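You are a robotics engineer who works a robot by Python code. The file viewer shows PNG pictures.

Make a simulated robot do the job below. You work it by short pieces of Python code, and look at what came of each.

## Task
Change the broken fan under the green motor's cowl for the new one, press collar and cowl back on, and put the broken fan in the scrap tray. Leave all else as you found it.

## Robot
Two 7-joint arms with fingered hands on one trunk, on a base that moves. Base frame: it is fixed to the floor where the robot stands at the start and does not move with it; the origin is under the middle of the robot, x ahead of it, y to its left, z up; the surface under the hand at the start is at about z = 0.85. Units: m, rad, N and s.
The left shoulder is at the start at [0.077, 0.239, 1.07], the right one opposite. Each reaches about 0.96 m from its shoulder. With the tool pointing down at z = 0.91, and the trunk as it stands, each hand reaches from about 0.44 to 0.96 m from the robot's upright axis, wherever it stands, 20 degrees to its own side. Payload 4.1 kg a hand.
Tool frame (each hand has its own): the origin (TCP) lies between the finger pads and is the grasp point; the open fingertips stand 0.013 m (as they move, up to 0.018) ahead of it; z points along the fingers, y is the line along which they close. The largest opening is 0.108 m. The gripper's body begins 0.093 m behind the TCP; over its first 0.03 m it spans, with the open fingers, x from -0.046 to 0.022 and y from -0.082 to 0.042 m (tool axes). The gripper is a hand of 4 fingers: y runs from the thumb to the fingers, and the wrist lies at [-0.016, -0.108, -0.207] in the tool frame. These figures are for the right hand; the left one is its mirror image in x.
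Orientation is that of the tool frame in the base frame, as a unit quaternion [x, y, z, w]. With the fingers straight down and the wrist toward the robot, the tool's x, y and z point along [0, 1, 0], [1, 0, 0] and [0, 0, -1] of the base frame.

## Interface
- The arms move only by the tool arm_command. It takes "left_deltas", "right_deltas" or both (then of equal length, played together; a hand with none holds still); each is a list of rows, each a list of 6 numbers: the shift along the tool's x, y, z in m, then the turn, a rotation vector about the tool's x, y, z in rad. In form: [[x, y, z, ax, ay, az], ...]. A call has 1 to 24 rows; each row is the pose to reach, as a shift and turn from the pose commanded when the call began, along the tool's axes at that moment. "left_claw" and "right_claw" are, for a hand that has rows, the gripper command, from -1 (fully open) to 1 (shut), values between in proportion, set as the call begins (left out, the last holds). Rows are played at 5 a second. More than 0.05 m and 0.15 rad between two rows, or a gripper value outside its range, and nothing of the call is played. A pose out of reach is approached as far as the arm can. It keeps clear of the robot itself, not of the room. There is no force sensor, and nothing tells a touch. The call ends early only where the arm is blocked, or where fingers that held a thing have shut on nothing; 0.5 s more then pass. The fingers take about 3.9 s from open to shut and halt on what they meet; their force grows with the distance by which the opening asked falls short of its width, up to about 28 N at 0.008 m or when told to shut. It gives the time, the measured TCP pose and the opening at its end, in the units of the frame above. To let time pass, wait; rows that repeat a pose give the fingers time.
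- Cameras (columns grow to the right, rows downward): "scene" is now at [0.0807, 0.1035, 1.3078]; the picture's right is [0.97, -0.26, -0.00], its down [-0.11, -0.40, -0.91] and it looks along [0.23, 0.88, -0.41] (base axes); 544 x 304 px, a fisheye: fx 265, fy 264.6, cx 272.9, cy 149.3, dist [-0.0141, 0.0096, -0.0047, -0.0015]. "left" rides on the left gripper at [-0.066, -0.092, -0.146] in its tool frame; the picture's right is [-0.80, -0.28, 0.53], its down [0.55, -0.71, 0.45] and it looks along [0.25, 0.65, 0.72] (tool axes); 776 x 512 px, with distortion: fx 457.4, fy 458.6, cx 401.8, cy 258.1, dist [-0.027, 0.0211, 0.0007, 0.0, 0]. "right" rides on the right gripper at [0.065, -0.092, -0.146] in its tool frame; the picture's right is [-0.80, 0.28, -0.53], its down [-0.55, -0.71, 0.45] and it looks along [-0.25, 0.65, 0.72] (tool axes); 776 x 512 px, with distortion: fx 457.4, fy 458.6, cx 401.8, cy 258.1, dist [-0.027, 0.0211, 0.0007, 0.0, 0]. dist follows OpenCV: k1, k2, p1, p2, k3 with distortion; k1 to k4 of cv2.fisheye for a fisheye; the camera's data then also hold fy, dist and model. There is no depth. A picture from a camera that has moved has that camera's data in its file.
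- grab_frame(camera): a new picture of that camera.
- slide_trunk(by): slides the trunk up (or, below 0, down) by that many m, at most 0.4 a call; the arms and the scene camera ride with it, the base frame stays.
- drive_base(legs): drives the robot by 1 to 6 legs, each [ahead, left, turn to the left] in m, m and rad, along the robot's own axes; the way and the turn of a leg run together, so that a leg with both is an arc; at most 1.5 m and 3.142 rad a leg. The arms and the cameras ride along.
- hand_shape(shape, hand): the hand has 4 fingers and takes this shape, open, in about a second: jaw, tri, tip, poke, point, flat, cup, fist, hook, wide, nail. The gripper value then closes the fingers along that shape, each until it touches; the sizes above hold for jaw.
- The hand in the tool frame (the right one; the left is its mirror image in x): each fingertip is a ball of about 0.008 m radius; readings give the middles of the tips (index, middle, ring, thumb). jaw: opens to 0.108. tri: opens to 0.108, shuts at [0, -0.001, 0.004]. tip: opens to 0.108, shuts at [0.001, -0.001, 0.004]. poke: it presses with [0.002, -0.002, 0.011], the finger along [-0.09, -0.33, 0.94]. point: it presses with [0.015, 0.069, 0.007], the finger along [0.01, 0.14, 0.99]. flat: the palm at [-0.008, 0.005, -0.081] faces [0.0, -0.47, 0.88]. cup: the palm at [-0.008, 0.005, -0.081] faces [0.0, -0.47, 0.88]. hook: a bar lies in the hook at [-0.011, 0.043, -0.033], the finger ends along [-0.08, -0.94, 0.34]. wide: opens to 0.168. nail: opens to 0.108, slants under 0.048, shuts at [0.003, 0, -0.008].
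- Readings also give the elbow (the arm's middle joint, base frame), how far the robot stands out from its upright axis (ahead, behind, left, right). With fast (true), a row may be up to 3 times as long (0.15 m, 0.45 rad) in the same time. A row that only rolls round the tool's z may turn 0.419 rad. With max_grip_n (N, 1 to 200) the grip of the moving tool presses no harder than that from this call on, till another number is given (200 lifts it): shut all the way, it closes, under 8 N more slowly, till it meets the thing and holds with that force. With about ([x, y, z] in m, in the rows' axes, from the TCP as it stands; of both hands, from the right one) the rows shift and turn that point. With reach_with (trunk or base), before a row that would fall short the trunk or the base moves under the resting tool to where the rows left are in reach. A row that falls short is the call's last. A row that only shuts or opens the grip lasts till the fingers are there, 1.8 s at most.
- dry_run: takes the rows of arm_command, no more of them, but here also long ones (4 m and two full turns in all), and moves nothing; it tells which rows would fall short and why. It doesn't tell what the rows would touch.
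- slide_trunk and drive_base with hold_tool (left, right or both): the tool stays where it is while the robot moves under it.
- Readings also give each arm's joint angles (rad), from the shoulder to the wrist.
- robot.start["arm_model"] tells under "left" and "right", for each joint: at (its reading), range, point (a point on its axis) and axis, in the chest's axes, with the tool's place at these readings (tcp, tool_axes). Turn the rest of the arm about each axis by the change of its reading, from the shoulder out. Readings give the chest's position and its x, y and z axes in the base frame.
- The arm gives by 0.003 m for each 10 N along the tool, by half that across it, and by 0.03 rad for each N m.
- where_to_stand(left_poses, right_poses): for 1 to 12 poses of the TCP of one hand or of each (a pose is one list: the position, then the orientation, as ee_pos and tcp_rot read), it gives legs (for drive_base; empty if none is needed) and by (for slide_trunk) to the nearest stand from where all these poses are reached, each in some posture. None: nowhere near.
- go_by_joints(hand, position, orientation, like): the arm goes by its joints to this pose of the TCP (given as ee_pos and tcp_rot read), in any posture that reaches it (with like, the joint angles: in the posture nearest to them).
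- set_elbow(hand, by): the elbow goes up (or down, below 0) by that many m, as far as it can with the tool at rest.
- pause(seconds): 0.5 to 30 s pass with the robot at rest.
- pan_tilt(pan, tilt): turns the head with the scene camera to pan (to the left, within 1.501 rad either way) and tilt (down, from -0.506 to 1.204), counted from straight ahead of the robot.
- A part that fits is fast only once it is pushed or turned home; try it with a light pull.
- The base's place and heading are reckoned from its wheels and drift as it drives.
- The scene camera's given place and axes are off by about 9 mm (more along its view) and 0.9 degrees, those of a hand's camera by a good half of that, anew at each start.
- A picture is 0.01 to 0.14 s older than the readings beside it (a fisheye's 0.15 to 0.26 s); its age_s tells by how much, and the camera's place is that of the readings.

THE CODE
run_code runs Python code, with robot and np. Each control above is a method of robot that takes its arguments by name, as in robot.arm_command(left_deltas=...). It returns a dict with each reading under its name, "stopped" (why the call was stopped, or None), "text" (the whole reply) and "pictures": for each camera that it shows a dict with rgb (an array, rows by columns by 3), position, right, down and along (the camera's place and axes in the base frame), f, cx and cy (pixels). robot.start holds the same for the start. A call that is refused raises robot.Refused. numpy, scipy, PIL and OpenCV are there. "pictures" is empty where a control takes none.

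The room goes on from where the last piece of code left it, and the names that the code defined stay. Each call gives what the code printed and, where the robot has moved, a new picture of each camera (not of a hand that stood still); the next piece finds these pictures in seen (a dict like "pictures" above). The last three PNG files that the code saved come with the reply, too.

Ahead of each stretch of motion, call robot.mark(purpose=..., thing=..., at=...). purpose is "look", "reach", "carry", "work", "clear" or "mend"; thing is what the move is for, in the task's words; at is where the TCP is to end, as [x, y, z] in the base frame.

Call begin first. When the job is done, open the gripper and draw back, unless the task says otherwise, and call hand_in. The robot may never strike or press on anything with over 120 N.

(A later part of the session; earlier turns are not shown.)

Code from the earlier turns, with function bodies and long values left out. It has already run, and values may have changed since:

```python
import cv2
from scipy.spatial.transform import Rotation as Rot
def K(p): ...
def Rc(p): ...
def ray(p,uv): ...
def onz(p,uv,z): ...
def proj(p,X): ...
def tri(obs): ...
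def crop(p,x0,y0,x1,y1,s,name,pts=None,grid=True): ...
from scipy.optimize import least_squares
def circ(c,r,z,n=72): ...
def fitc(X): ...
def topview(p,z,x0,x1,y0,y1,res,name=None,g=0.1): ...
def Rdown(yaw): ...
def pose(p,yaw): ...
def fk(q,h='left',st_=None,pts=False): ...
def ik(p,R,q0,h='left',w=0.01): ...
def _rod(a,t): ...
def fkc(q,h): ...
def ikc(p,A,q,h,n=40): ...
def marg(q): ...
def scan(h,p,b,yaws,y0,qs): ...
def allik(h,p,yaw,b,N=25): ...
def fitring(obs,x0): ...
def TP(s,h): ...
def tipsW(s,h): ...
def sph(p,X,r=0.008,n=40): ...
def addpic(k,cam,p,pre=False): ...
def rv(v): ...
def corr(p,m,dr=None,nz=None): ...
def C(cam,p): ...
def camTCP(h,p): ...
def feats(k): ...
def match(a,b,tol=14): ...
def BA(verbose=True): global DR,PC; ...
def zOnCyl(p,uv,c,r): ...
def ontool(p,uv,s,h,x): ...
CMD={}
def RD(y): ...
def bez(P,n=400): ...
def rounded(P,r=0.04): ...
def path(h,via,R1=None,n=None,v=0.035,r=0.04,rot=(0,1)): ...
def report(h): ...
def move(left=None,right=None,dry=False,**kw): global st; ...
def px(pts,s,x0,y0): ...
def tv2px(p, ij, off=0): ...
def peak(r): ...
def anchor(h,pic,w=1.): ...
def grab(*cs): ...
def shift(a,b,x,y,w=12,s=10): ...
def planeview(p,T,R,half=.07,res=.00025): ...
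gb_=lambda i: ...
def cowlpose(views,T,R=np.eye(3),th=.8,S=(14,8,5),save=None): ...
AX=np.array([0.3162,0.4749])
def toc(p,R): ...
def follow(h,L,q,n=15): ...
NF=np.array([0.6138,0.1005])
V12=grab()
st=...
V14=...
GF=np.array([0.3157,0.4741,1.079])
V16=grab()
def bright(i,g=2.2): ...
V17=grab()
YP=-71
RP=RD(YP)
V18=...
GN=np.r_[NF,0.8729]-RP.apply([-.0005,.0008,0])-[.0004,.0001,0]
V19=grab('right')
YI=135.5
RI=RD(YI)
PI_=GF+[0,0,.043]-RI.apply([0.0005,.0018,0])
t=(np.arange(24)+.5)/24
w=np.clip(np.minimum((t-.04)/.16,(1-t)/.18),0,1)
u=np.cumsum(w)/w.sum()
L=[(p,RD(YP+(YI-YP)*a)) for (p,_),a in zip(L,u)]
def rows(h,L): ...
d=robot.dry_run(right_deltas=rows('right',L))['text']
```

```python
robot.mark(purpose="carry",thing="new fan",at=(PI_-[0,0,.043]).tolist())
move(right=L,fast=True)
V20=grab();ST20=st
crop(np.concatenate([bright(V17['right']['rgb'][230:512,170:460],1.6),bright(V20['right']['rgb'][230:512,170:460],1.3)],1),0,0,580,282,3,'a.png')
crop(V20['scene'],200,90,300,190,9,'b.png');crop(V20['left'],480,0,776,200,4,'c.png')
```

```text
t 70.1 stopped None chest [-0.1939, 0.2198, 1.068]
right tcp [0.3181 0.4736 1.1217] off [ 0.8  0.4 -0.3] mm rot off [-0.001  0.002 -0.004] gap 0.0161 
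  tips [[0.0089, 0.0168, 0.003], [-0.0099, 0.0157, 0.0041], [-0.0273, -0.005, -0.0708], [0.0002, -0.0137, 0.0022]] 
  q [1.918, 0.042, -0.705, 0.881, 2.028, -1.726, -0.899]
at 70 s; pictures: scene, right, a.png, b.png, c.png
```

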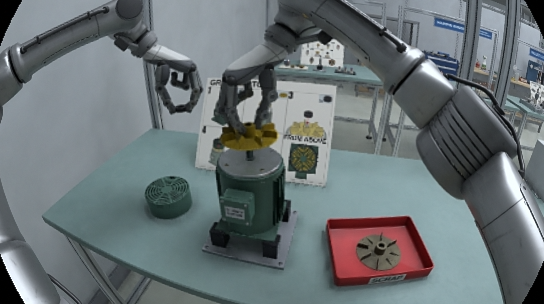

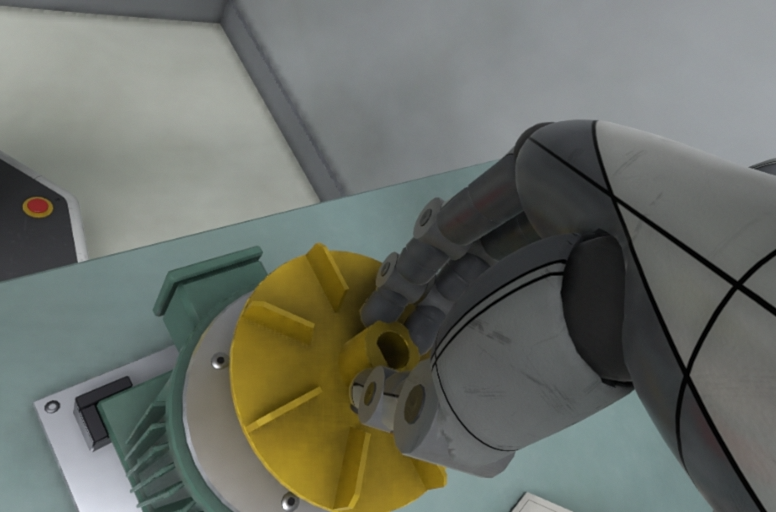

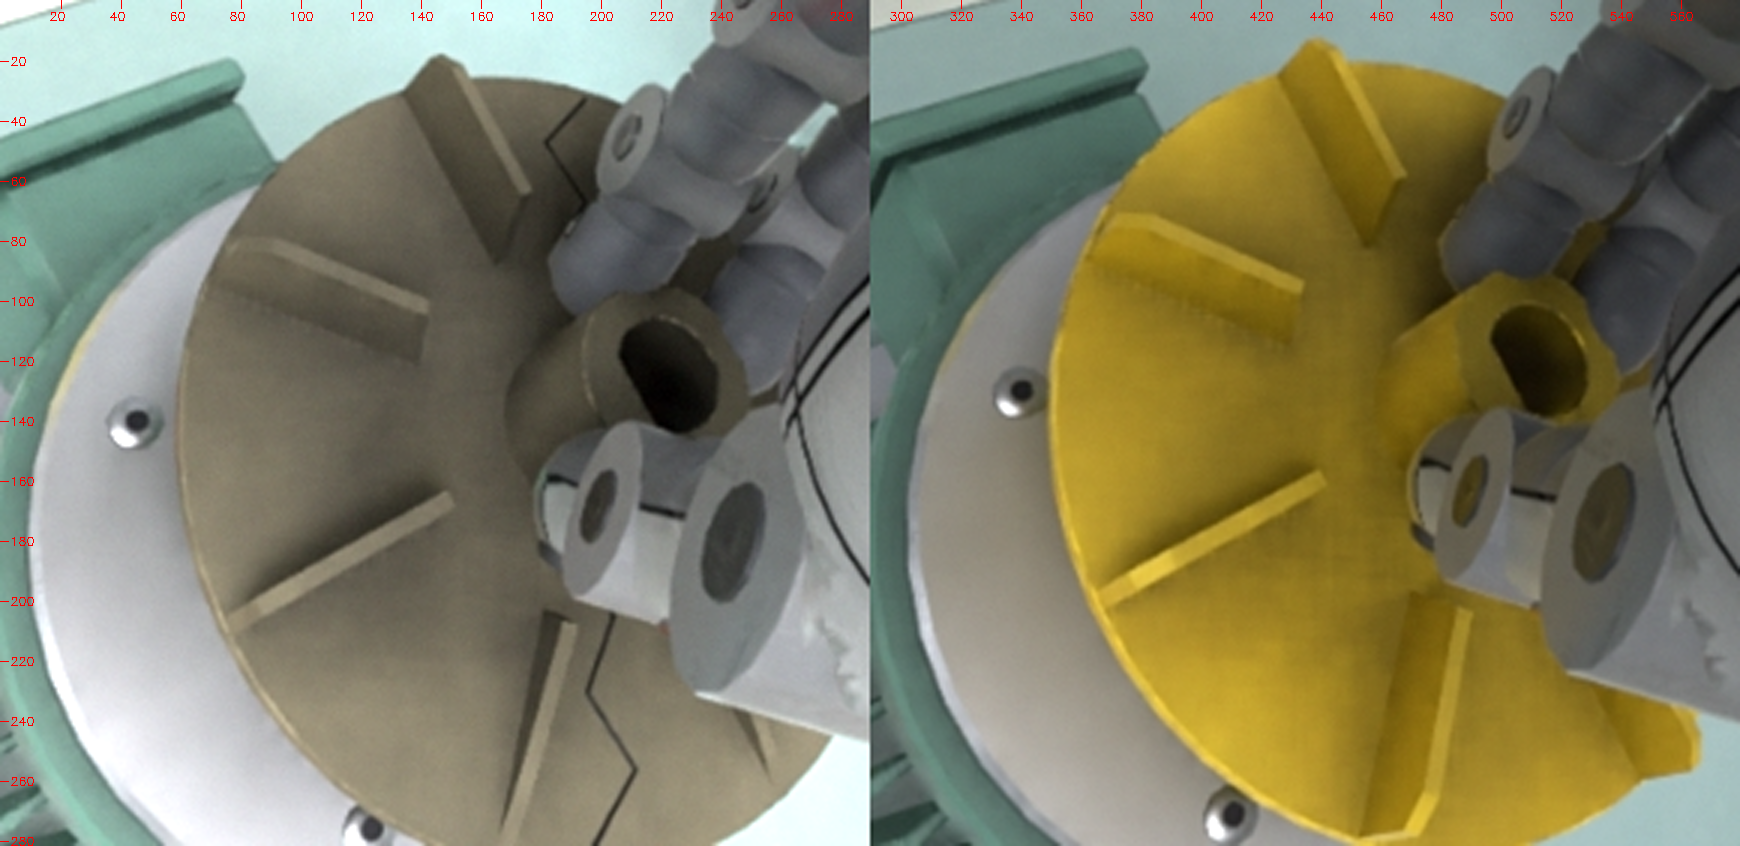

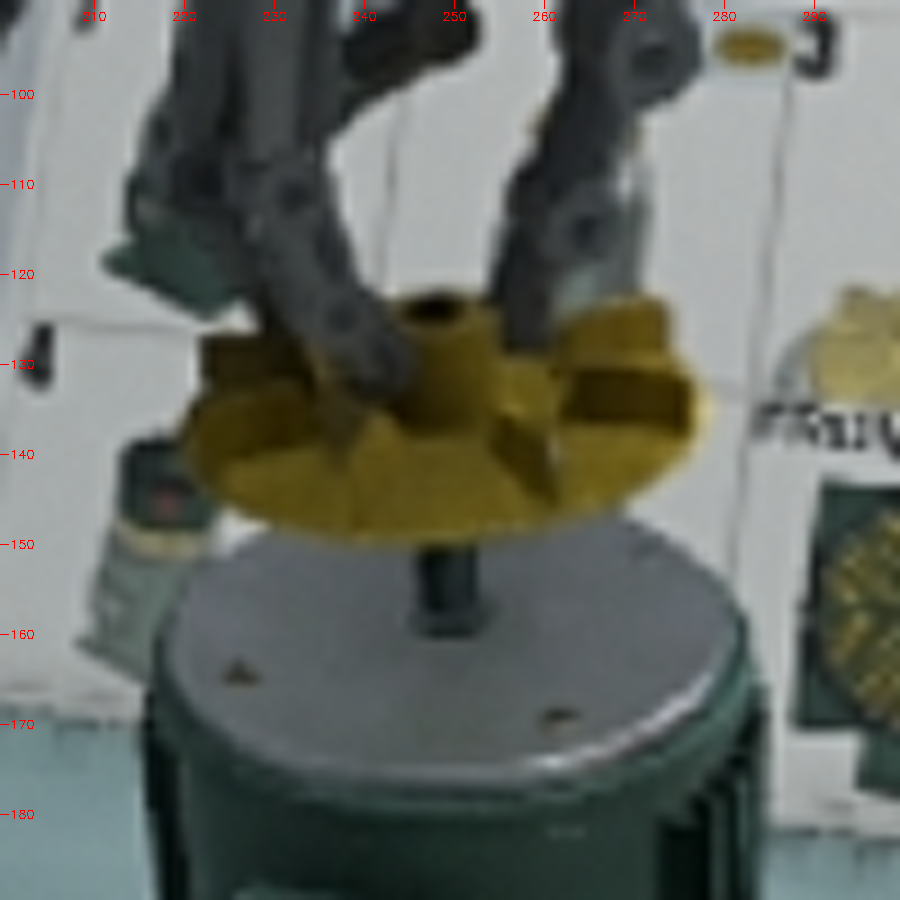

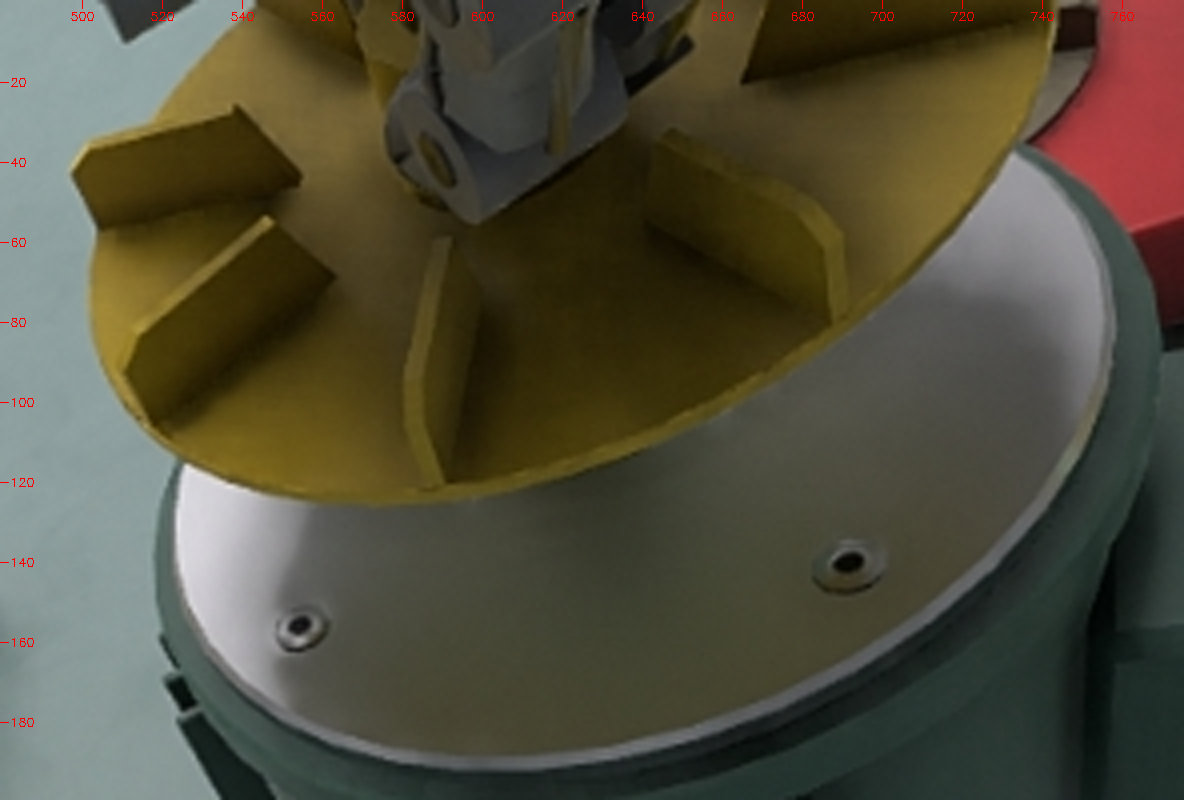

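```python
from scipy.ndimage import map_coordinates
def edges(p,X,Tn,rng_=3,thr=3):
    u=proj(p,X);t=proj(p,X+Tn*1e-4)-u;t/=np.linalg.norm(t,axis=1)[:,None];n=np.c_[-t[:,1],t[:,0]]
    s=np.arange(-rng_,rng_+.01,.125);im=cv2.GaussianBlur(p['rgb'].astype('f4'),(0,0),.7)
    def samp(o): return np.mean([np.stack([map_coordinates(im[:,:,c],[(u[:,1]+k*t[:,1])[:,None]+n[:,1:2]*(s+o),(u[:,0]+k*t[:,0])[:,None]+n[:,0:1]*(s+o)],order=3,mode='nearest') for c in range(3)],-1) for k in (-1,0,1)],0)
    g=np.linalg.norm(samp(.5)-samp(-.5),axis=2);i=g.argmax(1);ok=(i>0)&(i<len(s)-1)&(g.max(1)>thr)&(u[:,1]>4)&(u[:,1]<p['rgb'].shape[0]-4)&(u[:,0]>4)&(u[:,0]<p['rgb'].shape[1]-4)
    return ok,u+n*s[i][:,None],n
def fanrim(p,T,R,a0,a1,st_=2.5):
    a=np.radians(np.arange(a0,a1,st_));a=a[np.abs((np.degrees(a)+22.5)%45-22.5)>7];N=np.c_[np.cos(a),np.sin(a),0*a];X=.054*N
    near=((R.T@(p['position']-T)-X)*N).sum(1)>0;X[near,2]=-.002
    return X,np.c_[-np.sin(a),np.cos(a),0*a]
def bladept(k,r=.030,z=.013): a=np.radians(45*k);return np.array([r*np.cos(a),r*np.sin(a),z])
def fanfit(views,T,R,fixrot=False,name=None):
    T=np.array(T,float)
    for it,rg_ in enumerate((0,4,2.5,2)):
        E=[]
        if rg_:
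            for p,pts,arcs in views:
                for a0,a1 in arcs:
                    X,Tn=fanrim(p,T,R,a0,a1);ok,u,n=edges(p,T+X@R.T,Tn@R.T,rg_);E.append((p,X[ok],u[ok],n[ok]))
        def f(x):
            R2=rv(x[3:])@R;r=[x[3:5]*(1e4 if fixrot else 1)]
            for p,pts,_ in views:
                for X,u in pts:r.append((proj(p,T+x[:3]+R2@X)[0]-u)*1.0)
            for p,X,u,n in E:r.append(((proj(p,T+x[:3]+X@R2.T)-u)*n).sum(1))
            return np.concatenate(r)
        so=least_squares(f,np.zeros(6),loss='soft_l1',f_scale=.4,x_scale=.01);T=T+so.x[:3];R=rv(so.x[3:])@R
    e=Rot.from_matrix(R).as_euler('zxy',degrees=True)
    print(name,'T',T,'yaw %.1f'%e[0],'axis',np.degrees(R[:2,2]).round(2),'res %.2f'%np.median(np.abs(so.fun)),'pts',np.round(so.fun[2:2+2*sum(len(v[1]) for v in views)],1))
    return T,R
R79=rv([0,0,np.radians(-79)])
rp=lambda X,Y:px([X,Y],3,170-290,230);lp=lambda X,Y:px([X,Y],4,480,0)
ptsR=[(bladept(0),rp(1323,477)),(bladept(-1),rp(1302,287)),(bladept(-2),rp(1400,177)),(bladept(1),rp(1464,608))]
ptsL=[(bladept(2),lp(238,108)),(bladept(3),lp(270,219)),(bladept(4),lp(444,238)),(bladept(5),lp(668,135))]
r20=C('right',V20['right']);l20=C('left',V20['left'])
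fanfit([(r20,ptsR,[(-110,30)])],np.r_[AX,1.1],R79,name='new R');
fanfit([(l20,ptsL,[(70,265)])],np.r_[AX,1.1],R79,name='new L');
# references: old fan seated
r14=C('right',V14['right']);l14=C('left',V14['left'])
q=lambda X,Y:px([X,Y],4,240,250)
fanfit([(r14,[(bladept(0),q(190,666)),(bladept(-1),q(154,438)),(bladept(-2),q(270,276))],[(-110,30)])],np.r_[AX,1.058],R79,name='seated R');
q=lambda X,Y:px([X,Y],4,510,0)
fanfit([(l14,[(bladept(3),q(247,461)),(bladept(4),q(410,485)),(bladept(6),q(698,258))],[(70,265)])],np.r_[AX,1.058],R79,name='seated L');
r17=C('right',V17['right']);l17=C('left',V17['left']);q=lambda X,Y:px([X,Y],3,170,230)
fanfit([(r17,[(bladept(0),q(450,497)),(bladept(-1),q(428,306)),(bladept(-2),q(524,191))],[(-105,30)])],np.r_[AX,1.103],R79,name='old lifted R');
q=lambda X,Y:px([X,Y],4,510,0)
fanfit([(l17,[(bladept(3),q(128,196)),(bladept(4),q(298,224))],[(135,265)])],np.r_[AX,1.103],rv([0,0,np.radians(-83)]),name='old lifted L',fixrot=True);
print(l14['position'],l17['position'],l20['position'],shift(V14['left'],V20['left'],580,225),shift(V14['left'],V17['left'],580,225),shift(V14['left'],V12['left'],580,225))
crop(V18['left'],560,20,680,130,8,'a.png')
```

```text
new R T [0.3173 0.4743 1.1028] yaw -81.3 axis [-1.38  1.84] res 0.13 pts [-0.2 -0.3  0.1  0.4  0.4  0.5  0.1  0.6]
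new L T [0.3143 0.4744 1.101 ] yaw -80.8 axis [-0.48  2.13] res 0.15 pts [-0.6  0.7  0.6  1.   0.   1.  -0.9  0.4]
seated R T [0.3169 0.4746 1.061 ] yaw -78.6 axis [-1.78 -1.5 ] res 0.09 pts [ 0.   0.1 -0.7 -0.2  0.1  0.1]
seated L T [0.3143 0.4732 1.0573] yaw -78.9 axis [ 0.47 -0.58] res 0.49 pts [ 1.1 -0.7 -0.2 -0.7 -0.8 -0.1]
old lifted R T [0.3193 0.4758 1.1056] yaw -84.1 axis [-3.33  0.39] res 0.19 pts [ 0.1 -0.1 -0.5  0.2  0.8  0.5]
old lifted L T [0.3137 0.4758 1.104 ] yaw -85.1 axis [-0. -0.] res 0.15 pts [ 1.6  0.3 -0.4 -0.1]
[0.2215 0.6662 1.263 ] [0.2215 0.6663 1.263 ] [0.2215 0.6662 1.263 ] [-0.03  0.11  0.99] [ 0.01 -0.05  0.99] [-0.02  0.12  0.99]
at 70 s; pictures: a.png
```

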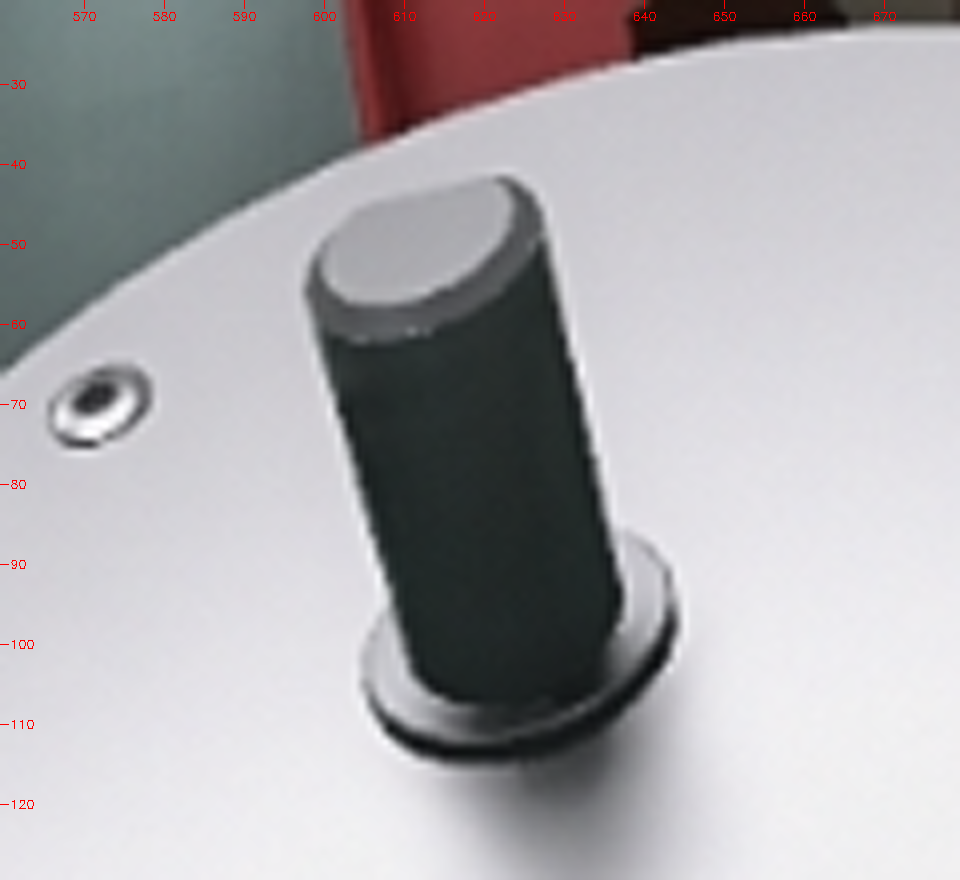

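```python
def moved(p,d): q=dict(p);q['position']=p['position']+d;return q
def ringE(c,r,z,a0,a1,st_=4):
    a=np.radians(np.arange(a0,a1,st_));return np.c_[c[0]+r*np.cos(a),c[1]+r*np.sin(a),z+0*a],np.c_[-np.sin(a),np.cos(a),0*a]
# anchor left on shaft tip, and on the seated old fan's rim
l12=C('left',V12['left']);l18=C('left',V18['left']);s12=C('scene',V12['scene']);s18=C('scene',V18['scene'])
dl=np.array([.002,.0017,.0007]);Ts=np.r_[AX,1.058]
for rg_ in (3,2,1.5):
    E=[]
    X,Tn=ringE(AX,.0058,1.0885,-20,230,10);ok,u,n=edges(moved(l12,dl),X,Tn,min(rg_,1.5));E.append((X[ok],u[ok],n[ok]))
    X,Tn=fanrim(l12,Ts,R79,0,360);X=Ts+X@R79.T;ok,u,n=edges(moved(l12,dl),X,Tn@R79.T,rg_,12);E.append((X[ok],u[ok],n[ok]))
    so=least_squares(lambda d:np.concatenate([((proj(moved(l12,d),X)-u)*n).sum(1) for X,u,n in E]),dl,loss='soft_l1',f_scale=.4,x_scale=.001);dl=so.x
print('left anchor',dl,np.median(np.abs(so.fun)),[len(e[0]) for e in E])
crop(l18,560,20,680,130,8,'a.png',proj(moved(l12,dl),np.r_[circ(AX,.0058,1.0885,36),circ(AX,.007,1.056,36),circ(AX,.01,1.056,36)]))
# scene: lateral place of shaft and of the fan
lat=np.cross([0,0,1],np.r_[AX,0]-s18['position']*[1,1,0]);lat/=np.linalg.norm(lat);s20=C('scene',V20['scene'])
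def prof(p,z,w):
    s=np.arange(-w,w,.0001);u=proj(p,np.r_[AX,z]+s[:,None]*lat);return s,np.stack([map_coordinates(p['rgb'][:,:,c].astype('f4'),[u[:,1],u[:,0]],order=3) for c in range(3)],1)
for z in (1.064,1.068):
    s,c=prof(s20,z,.012);g=np.gradient(c.sum(1));print('shaft',z,s[g[:90].argmin()],s[150+g[150:].argmax()])
for z in (1.100,1.102,1.104):
    s,c=prof(s20,z,.06);g=np.abs(np.gradient(c[:,2]));print('fan',z,s[g[:120].argmax()],s[1080+g[1080:].argmax()])
print('lat',lat)
l20a=dict(moved(l12,dl));l20a['rgb']=l20['rgb']
TL,RL_=fanfit([(l20a,ptsL,[(70,265)])],np.r_[AX,1.1],R79,name='new L')
Tn_,Rn_=fanfit([(l20a,ptsL,[(70,265)]),(r20,ptsR,[(-110,30)])],np.r_[AX,1.1],R79,name='new LR')
ovl=lambda p,T,R:proj(p,T+np.r_[circ([0,0],.054,0,90),circ([0,0],.0073,.0225,24),circ([0,0],.0125,.0225,36),[bladept(k) for k in range(8)]]@R.T)
crop(r20,220,230,460,512,4,'b.png',ovl(r20,Tn_,Rn_));crop(s20,210,110,290,170,14,'c.png',np.r_[ovl(s20,Tn_,Rn_),proj(s20,circ(AX,.007,1.056,18))])
```

```text
left anchor [ 0.0011 -0.0001 -0.0008] 0.24427383357057914 [18, 74]
shaft 1.064 -0.005300000000000041 0.006899999999999885
shaft 1.068 -0.00540000000000004 0.006699999999999887
fan 1.1 -0.05029999999999972 0.054300000000003276
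fan 1.102 -0.05039999999999972 0.05270000000000323
fan 1.104 -0.05019999999999972 0.05210000000000321
lat [-0.5086  0.861   0.    ]
new L T [0.3167 0.4751 1.1017] yaw -80.9 axis [-0.46  2.15] res 0.15 pts [-0.6  0.7  0.6  1.   0.   1.  -0.9  0.4]
new LR T [0.317  0.4747 1.1012] yaw -81.1 axis [-0.62  2.18] res 0.15 pts [-0.5  0.7  0.5  1.1 -0.3  1.3 -1.3  1.  -0.7  0.1 -0.3  0.9 -0.3  1.  -1.2  0.5]
at 70 s; pictures: a.png, b.png, c.png
```

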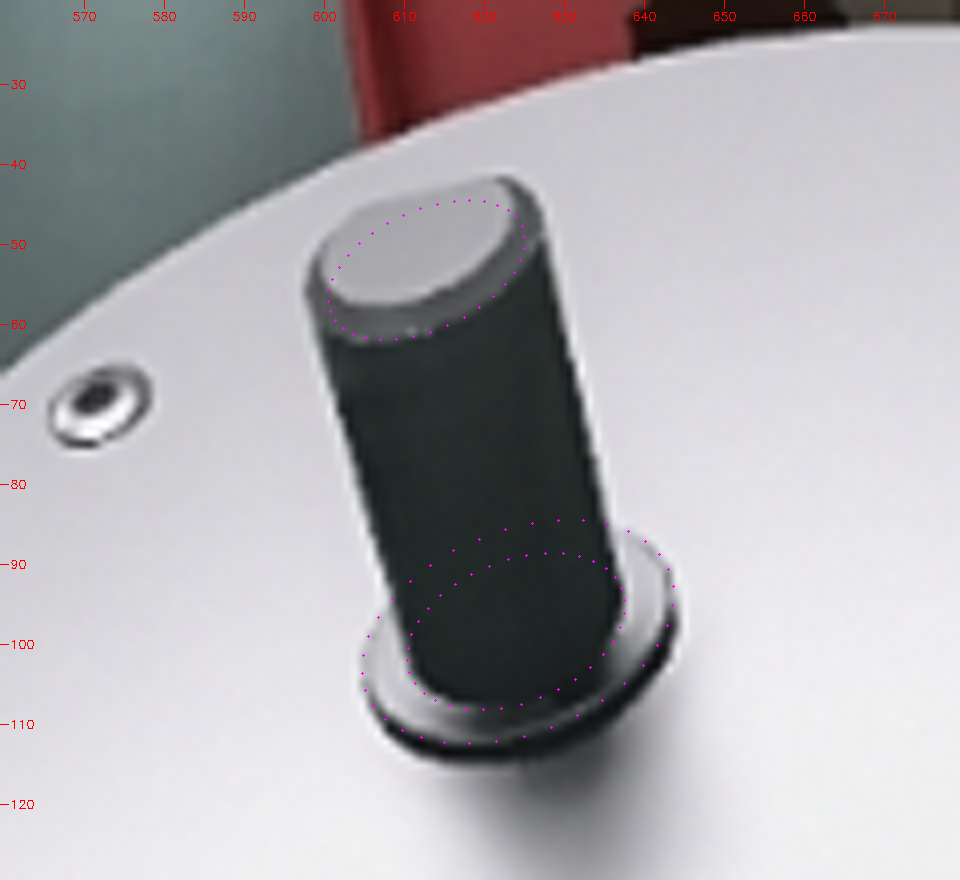

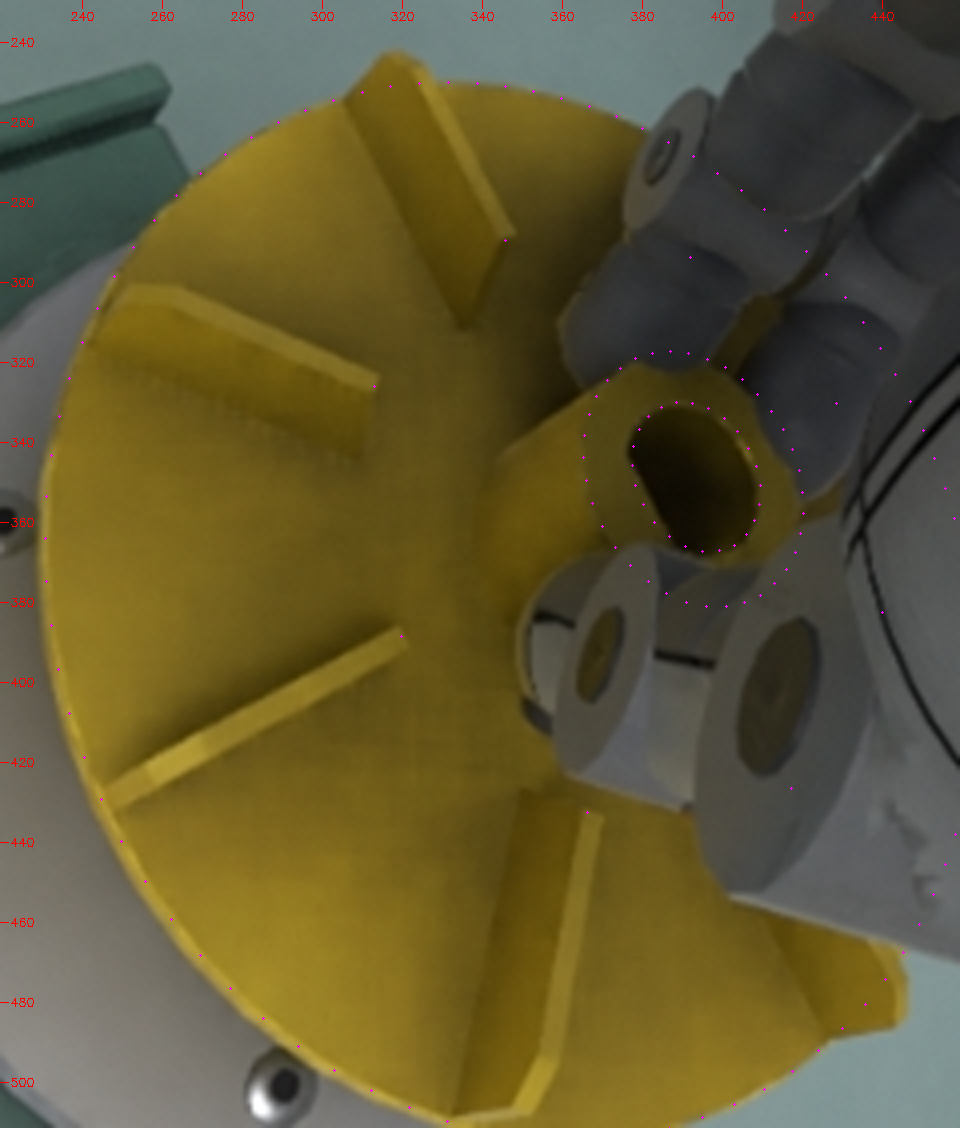

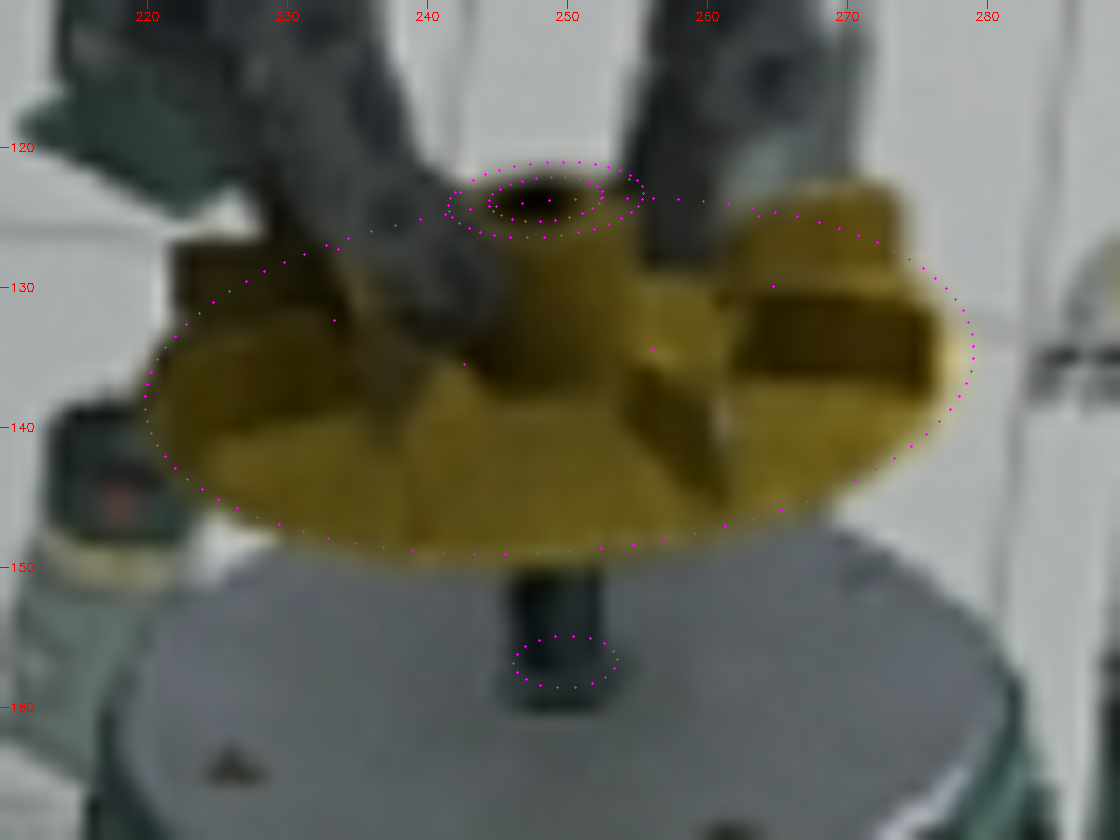

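```python
dR=Rot.from_rotvec(np.radians([2.2,.6,2.2]));piv=np.array([.3168,.4749,1.099]);p0,R0=CMD['right']
p1=piv+dR.apply(p0-piv)+[-.0005,-.0001,0];RI2=dR*R0
L=[((p0+p1)/2-[0,0,.001],Rot.concatenate([R0,RI2]).mean())]+[(p1-[0,0,d],RI2) for d in (.003,.0055,.008,.0105,.013)]
move(right=L)
V21=grab();ST21=st
crop(np.concatenate([V20['right']['rgb'][230:512,170:460],V21['right']['rgb'][230:512,170:460]],1),0,0,580,282,3,'a.png')
crop(V21['scene'],200,90,300,190,9,'b.png');crop(V21['left'],480,0,776,200,4,'c.png')
print([shift(V20['right'],V21['right'],x,y) for x,y in ((392,348),(318,390),(310,328),(342,292))])
```

```text
t 71.8 stopped None chest [-0.1938, 0.2201, 1.0681]
right tcp [0.3172 0.4724 1.1099] off [0.  0.2 1. ] mm rot off [-0.003  0.004 -0.001] gap 0.0164 
  tips [[0.0101, 0.0159, 0.0041], [-0.0091, 0.0154, 0.0037], [-0.0274, -0.0042, -0.0716], [-0.0004, -0.015, 0.0026]] 
  q [1.871, 0.047, -0.695, 0.923, 2.03, -1.714, -0.932]
[array([-2.15,  1.27,  0.95]), array([-0.68,  6.19,  0.95]), array([-3.11,  5.15,  0.88]), array([-3.84,  1.34,  0.95])]
at 72 s; pictures: scene, right, a.png, b.png, c.png
```

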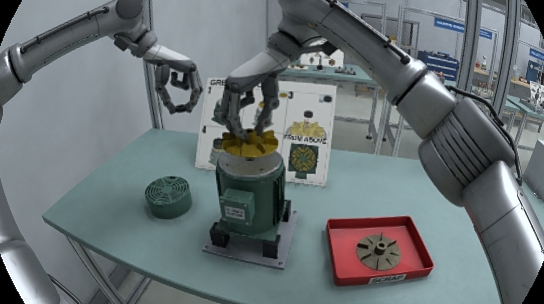

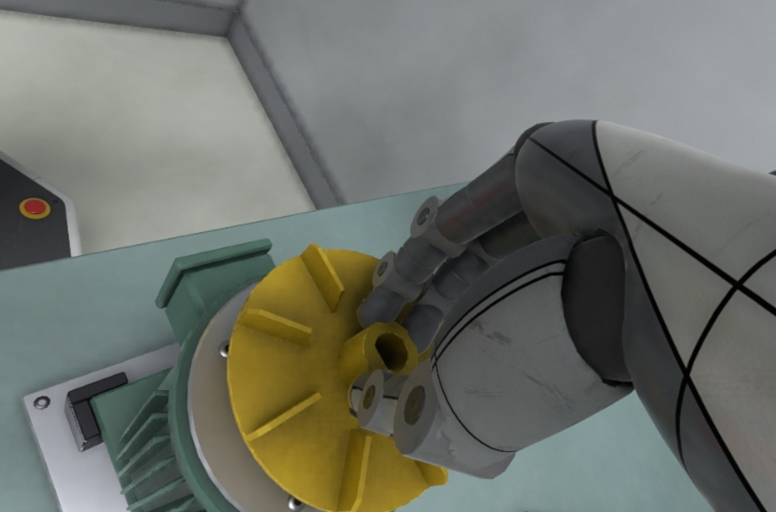

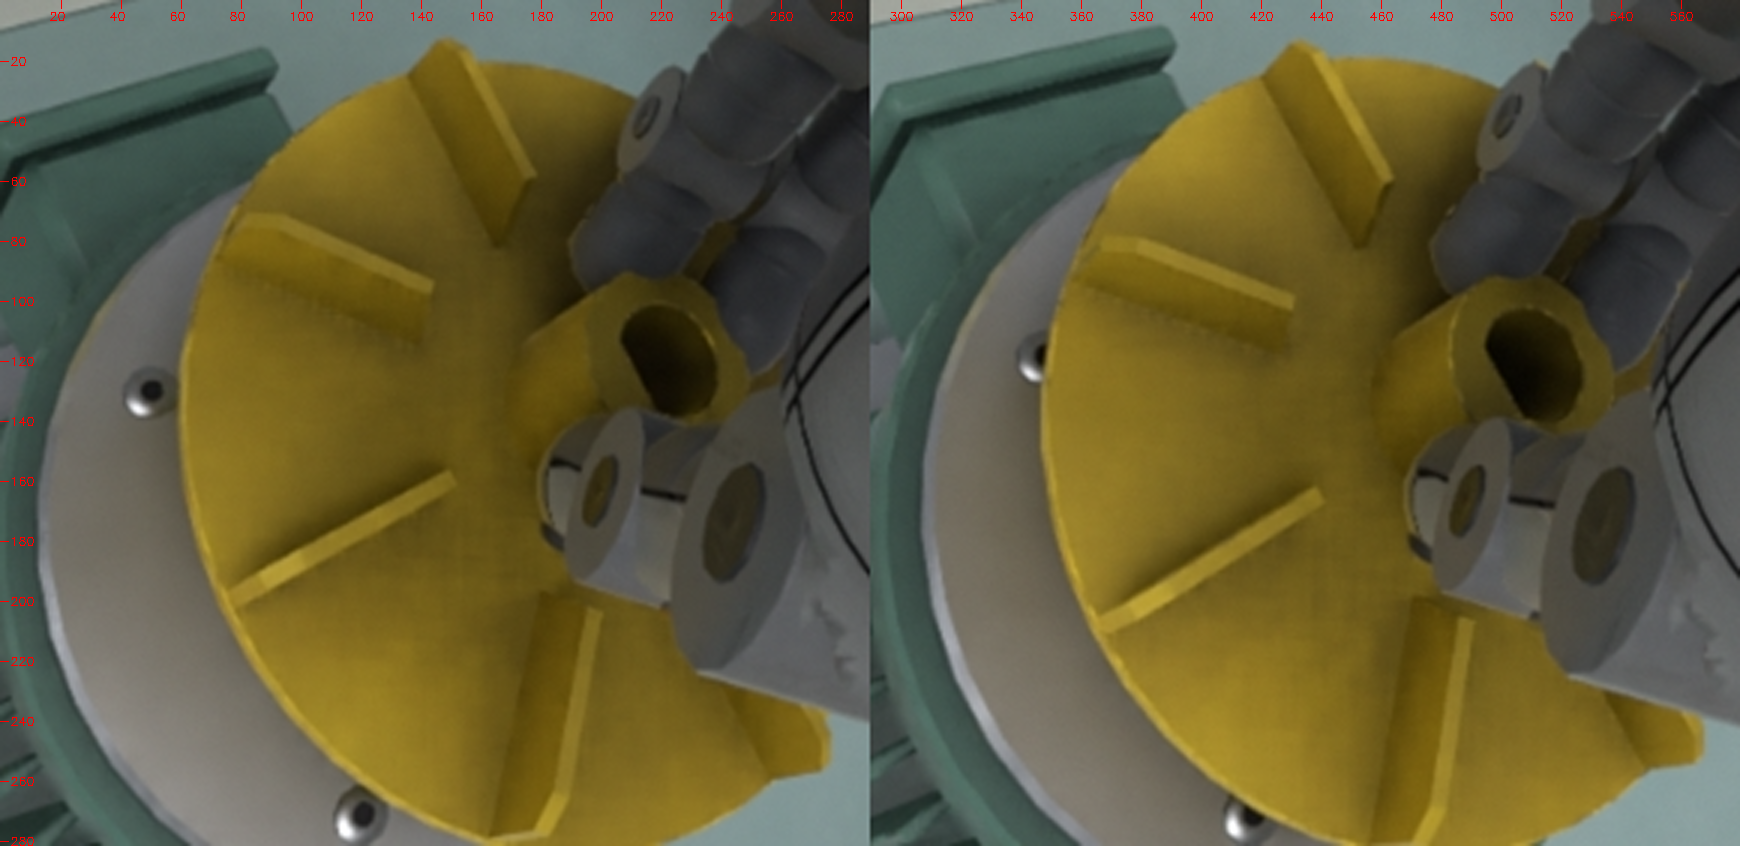

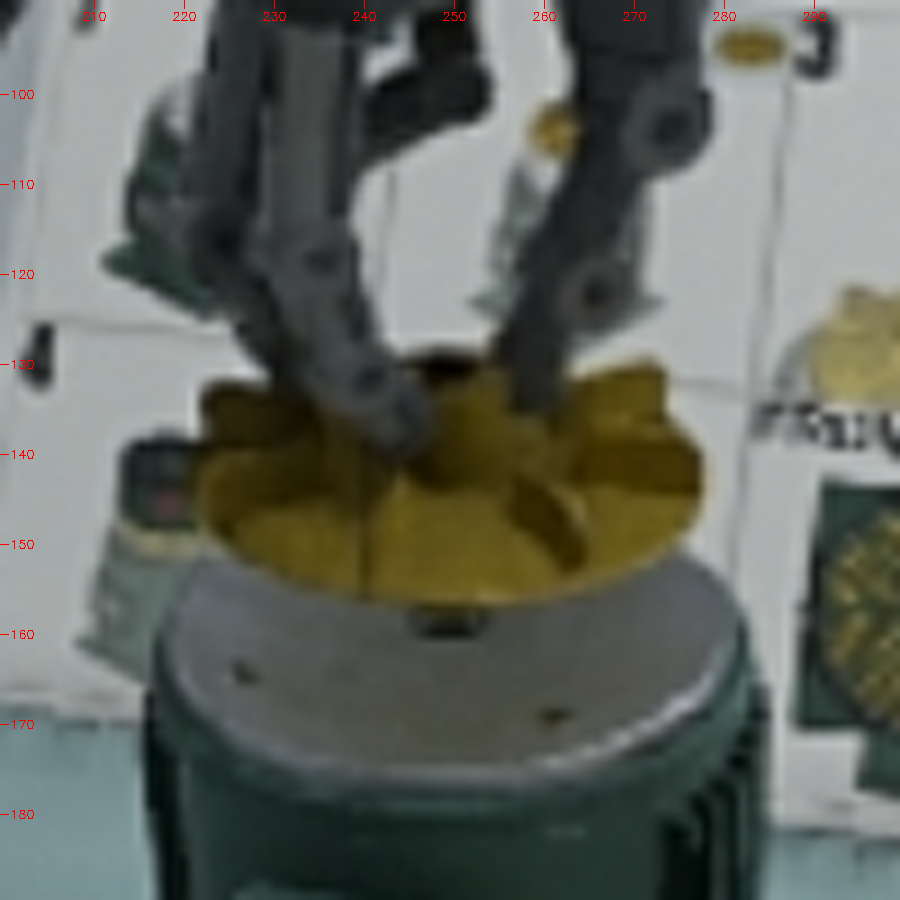

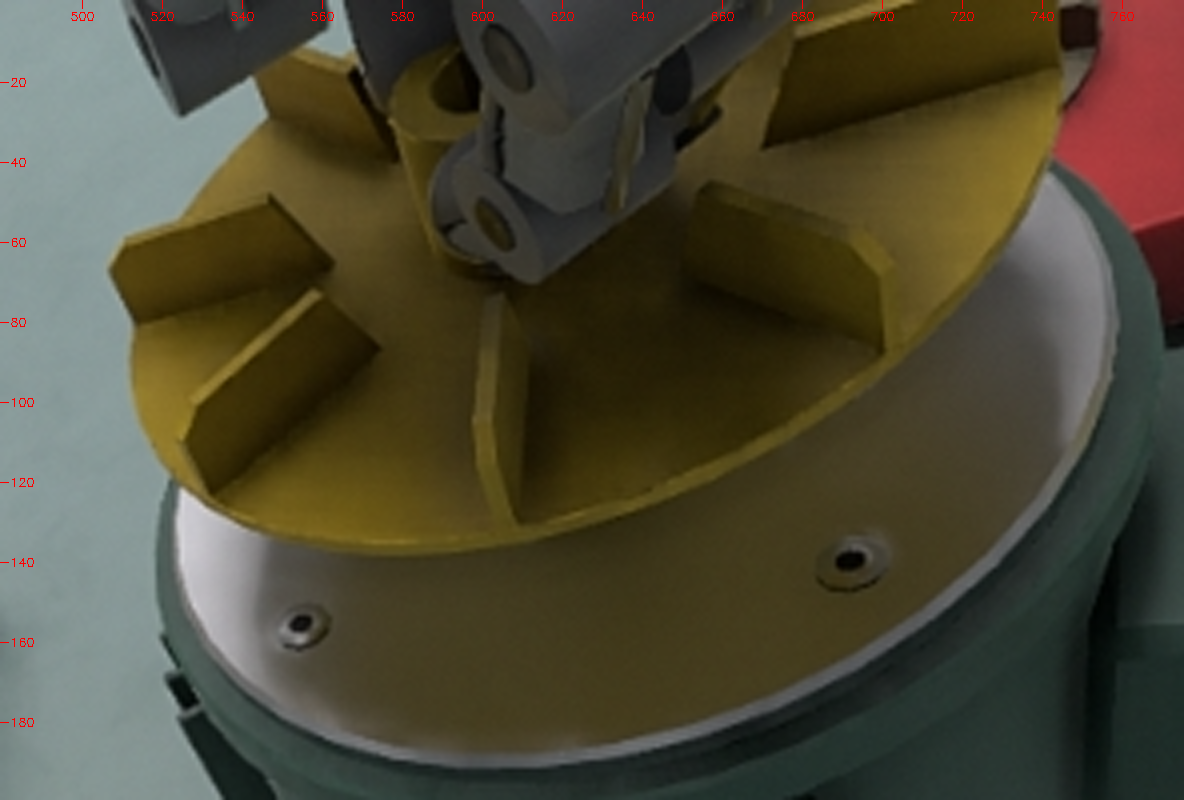

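```python
def LA(v): q=dict(moved(l12,dl));q['rgb']=v['left']['rgb'];return q
ptsR=[(bladept(0),rp(1320,493)),(bladept(-1),rp(1294,302)),(bladept(-2),rp(1387,181)),(bladept(1),rp(1467,619)),(np.array([0,0,.0225]),rp(1532,366))]
ptsL=[(bladept(2),lp(273,196)),(bladept(3),lp(316,289)),(bladept(4),lp(494,294)),(bladept(5),lp(705,187))]
r21=C('right',V21['right'])
fanfit([(LA(V21),ptsL,[(70,265)])],np.r_[AX,1.09],R79,name='L')
fanfit([(r21,ptsR,[(-110,30)])],np.r_[AX,1.09],R79,name='R')
T21,R21=fanfit([(LA(V21),ptsL,[(70,265)]),(r21,ptsR,[(-110,30)])],np.r_[AX,1.09],R79,name='LR')
print(camTCP('right',V20['right'])[0],camTCP('right',V21['right'])[0],CMD['right'][0])
print(fk(ST20['right_joint angles'],'right')[0],fk(ST21['right_joint angles'],'right')[0])
crop(bright(V21['right']['rgb'],3.5),355,310,430,385,10,'a.png')
```

```text
L T [0.3163 0.4737 1.0887] yaw -76.1 axis [ 1.23 -0.58] res 0.17 pts [-0.9  0.3  0.7  1.3  0.1  1.2 -0.5  0.9]
R T [0.3167 0.4733 1.0883] yaw -76.0 axis [ 0.66 -1.14] res 0.16 pts [-0.1  0.3 -0.4  0.2  0.6  0.6 -0.5 -0.1  2.8 -2. ]
LR T [0.3166 0.4734 1.088 ] yaw -76.0 axis [ 0.93 -1.01] res 0.20 pts [-0.7  0.5  0.8  1.3  0.2  1.3 -0.5  1.4 -0.2  0.3 -0.3  0.2  0.8  0.7 -0.8  0.1  2.8 -1.7]
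[0.3182 0.4732 1.1217] [0.318  0.4721 1.1075] [0.3172 0.4722 1.1089]
[0.3144 0.4719 1.1241] [0.3143 0.4708 1.1107]
at 72 s; pictures: a.png
```

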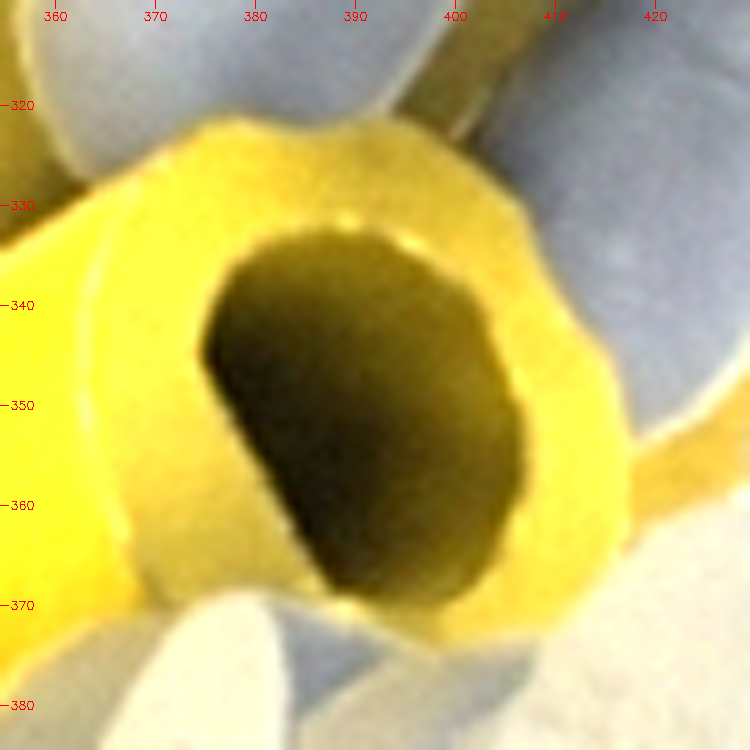

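```python
p2=CMD['right'][0]+[-.0002,.0006,0];RI3=Rot.from_rotvec(np.radians([-.3,-.3,-1.0]))*RI2
robot.mark(purpose="work",thing="new fan",at=(p2-[0,0,.0315]).tolist())
move(right=[(p2-[0,0,d],RI3) for d in (.002,.005,.009,.012)])
V22=grab()
sh=[shift(V21['right'],V22['right'],x,y) for x,y in ((318,396),(307,333),(338,293))];print(sh)
crop(np.concatenate([V21['right']['rgb'][230:512,170:460],V22['right']['rgb'][230:512,170:460]],1),0,0,580,282,3,'a.png')
```

```text
t 73.1 stopped None chest [-0.194, 0.2197, 1.068]
right tcp [0.3177 0.473  1.0961] off [ 0.7  0.2 -0.8] mm rot off [-0.003  0.001 -0.001] gap 0.016 
  tips [[0.0104, 0.0148, 0.0038], [-0.0096, 0.0165, 0.0042], [-0.028, -0.0041, -0.0712], [-0.0004, -0.015, 0.0026]] 
  q [1.841, 0.056, -0.71, 0.976, 2.012, -1.686, -0.908]
[array([ 0.62, -3.14,  0.95]), array([ 0.59, -2.64,  0.94]), array([ 2.13, -0.6 ,  0.96])]
at 73 s; pictures: scene, right, a.png
```

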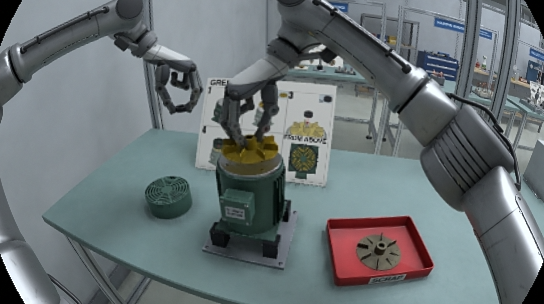

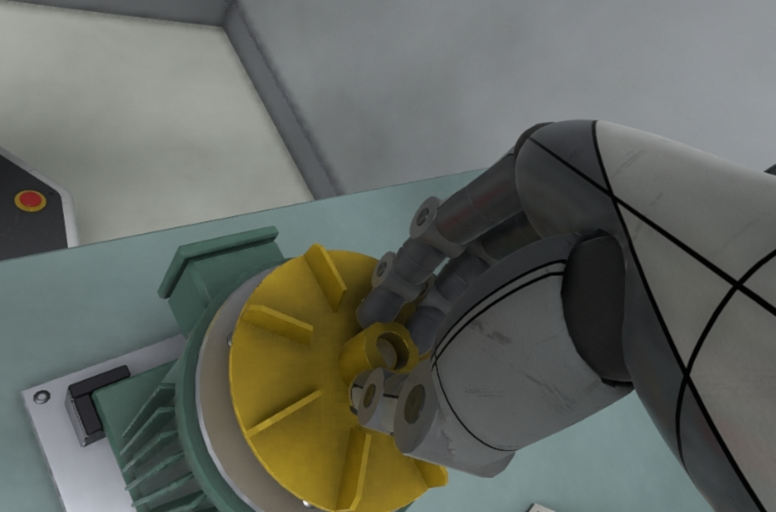

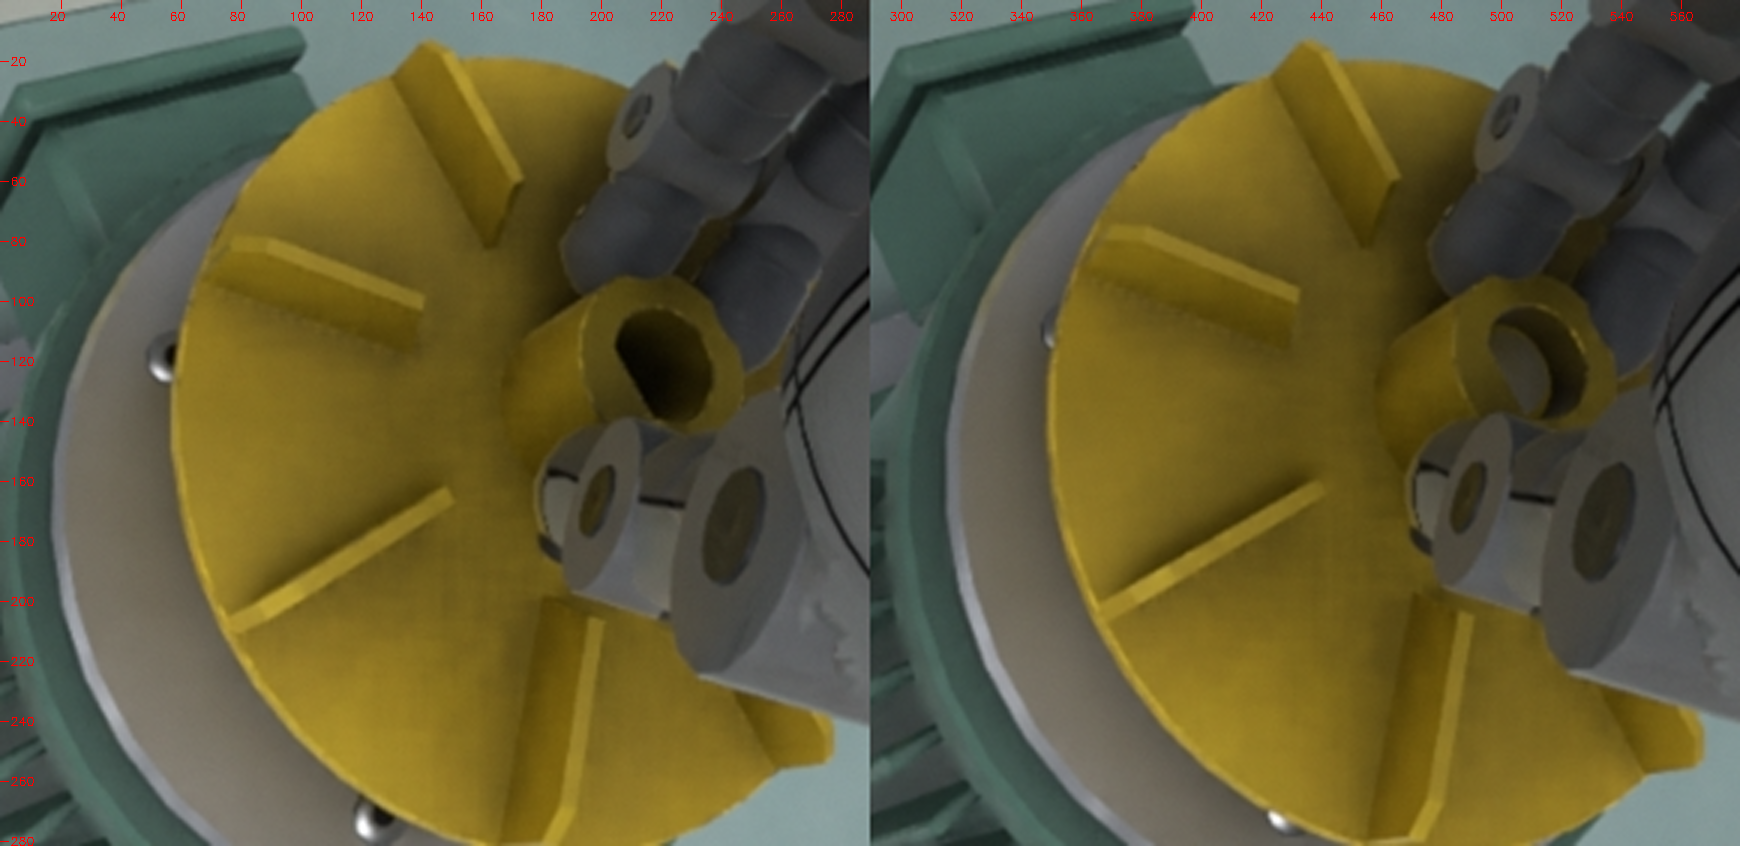

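```python
move(right=[(p2-[0,0,d],RI3) for d in (.015,.02,.025,.029,.031,.032)])
V23=grab()
crop(np.concatenate([bright(V16['right']['rgb'][230:512,170:460],1.4),V23['right']['rgb'][230:512,170:460]],1),0,0,580,282,3,'a.png')
crop(np.concatenate([V14['left']['rgb'][60:210,510:776],V23['left']['rgb'][60:210,510:776]],0),0,0,266,300,4,'b.png')
for v in (V12,V16,V23): fanfit([(LA(v),[],[(70,265)])],np.r_[AX,1.058],R79,name='L',fixrot=True)
```

```text
t 74.8 stopped None chest [-0.194, 0.2198, 1.0681]
right tcp [0.317  0.4748 1.0784] off [0.  2.  1.5] mm rot off [ 0.001  0.003 -0.001] gap 0.0155 
  tips [[0.0108, 0.0152, 0.0038], [-0.0078, 0.0162, 0.004], [-0.028, -0.0041, -0.0712], [-0.0004, -0.015, 0.0026]] 
  q [1.801, 0.058, -0.724, 1.023, 1.995, -1.663, -0.901]
Traceback (most recent call last):
  File "code54", line 6, in <module>
    for v in (V12,V16,V23): fanfit([(LA(v),[],[(70,265)])],np.r_[AX,1.058],R79,name='L',fixrot=True)
                            ~~~~~~^^^^^^^^^^^^^^^^^^^^^^^^^^^^^^^^^^^^^^^^^^^^^^^^^^^^^^^^^^^^^^^^^^
  File "code49", line 28, in fanfit
    so=least_squares(f,np.zeros(6),loss='soft_l1',f_scale=.4,x_scale=.01);T=T+so.x[:3];R=rv(so.x[3:])@R
  File "code49", line 26, in f
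    for p,X,u,n in E:r.append(((proj(p,T+x[:3]+X@R2.T)-u)*n).sum(1))
                                ~~~~^^^^^^^^^^^^^^^^^^
  File "code2", line 18, in proj
    return uv.reshape(-1,2)
           ^^^^^^^^^^
AttributeError: 'NoneType' object has no attribute 'reshape'
at 75 s; pictures: scene, right, a.png, b.png
```

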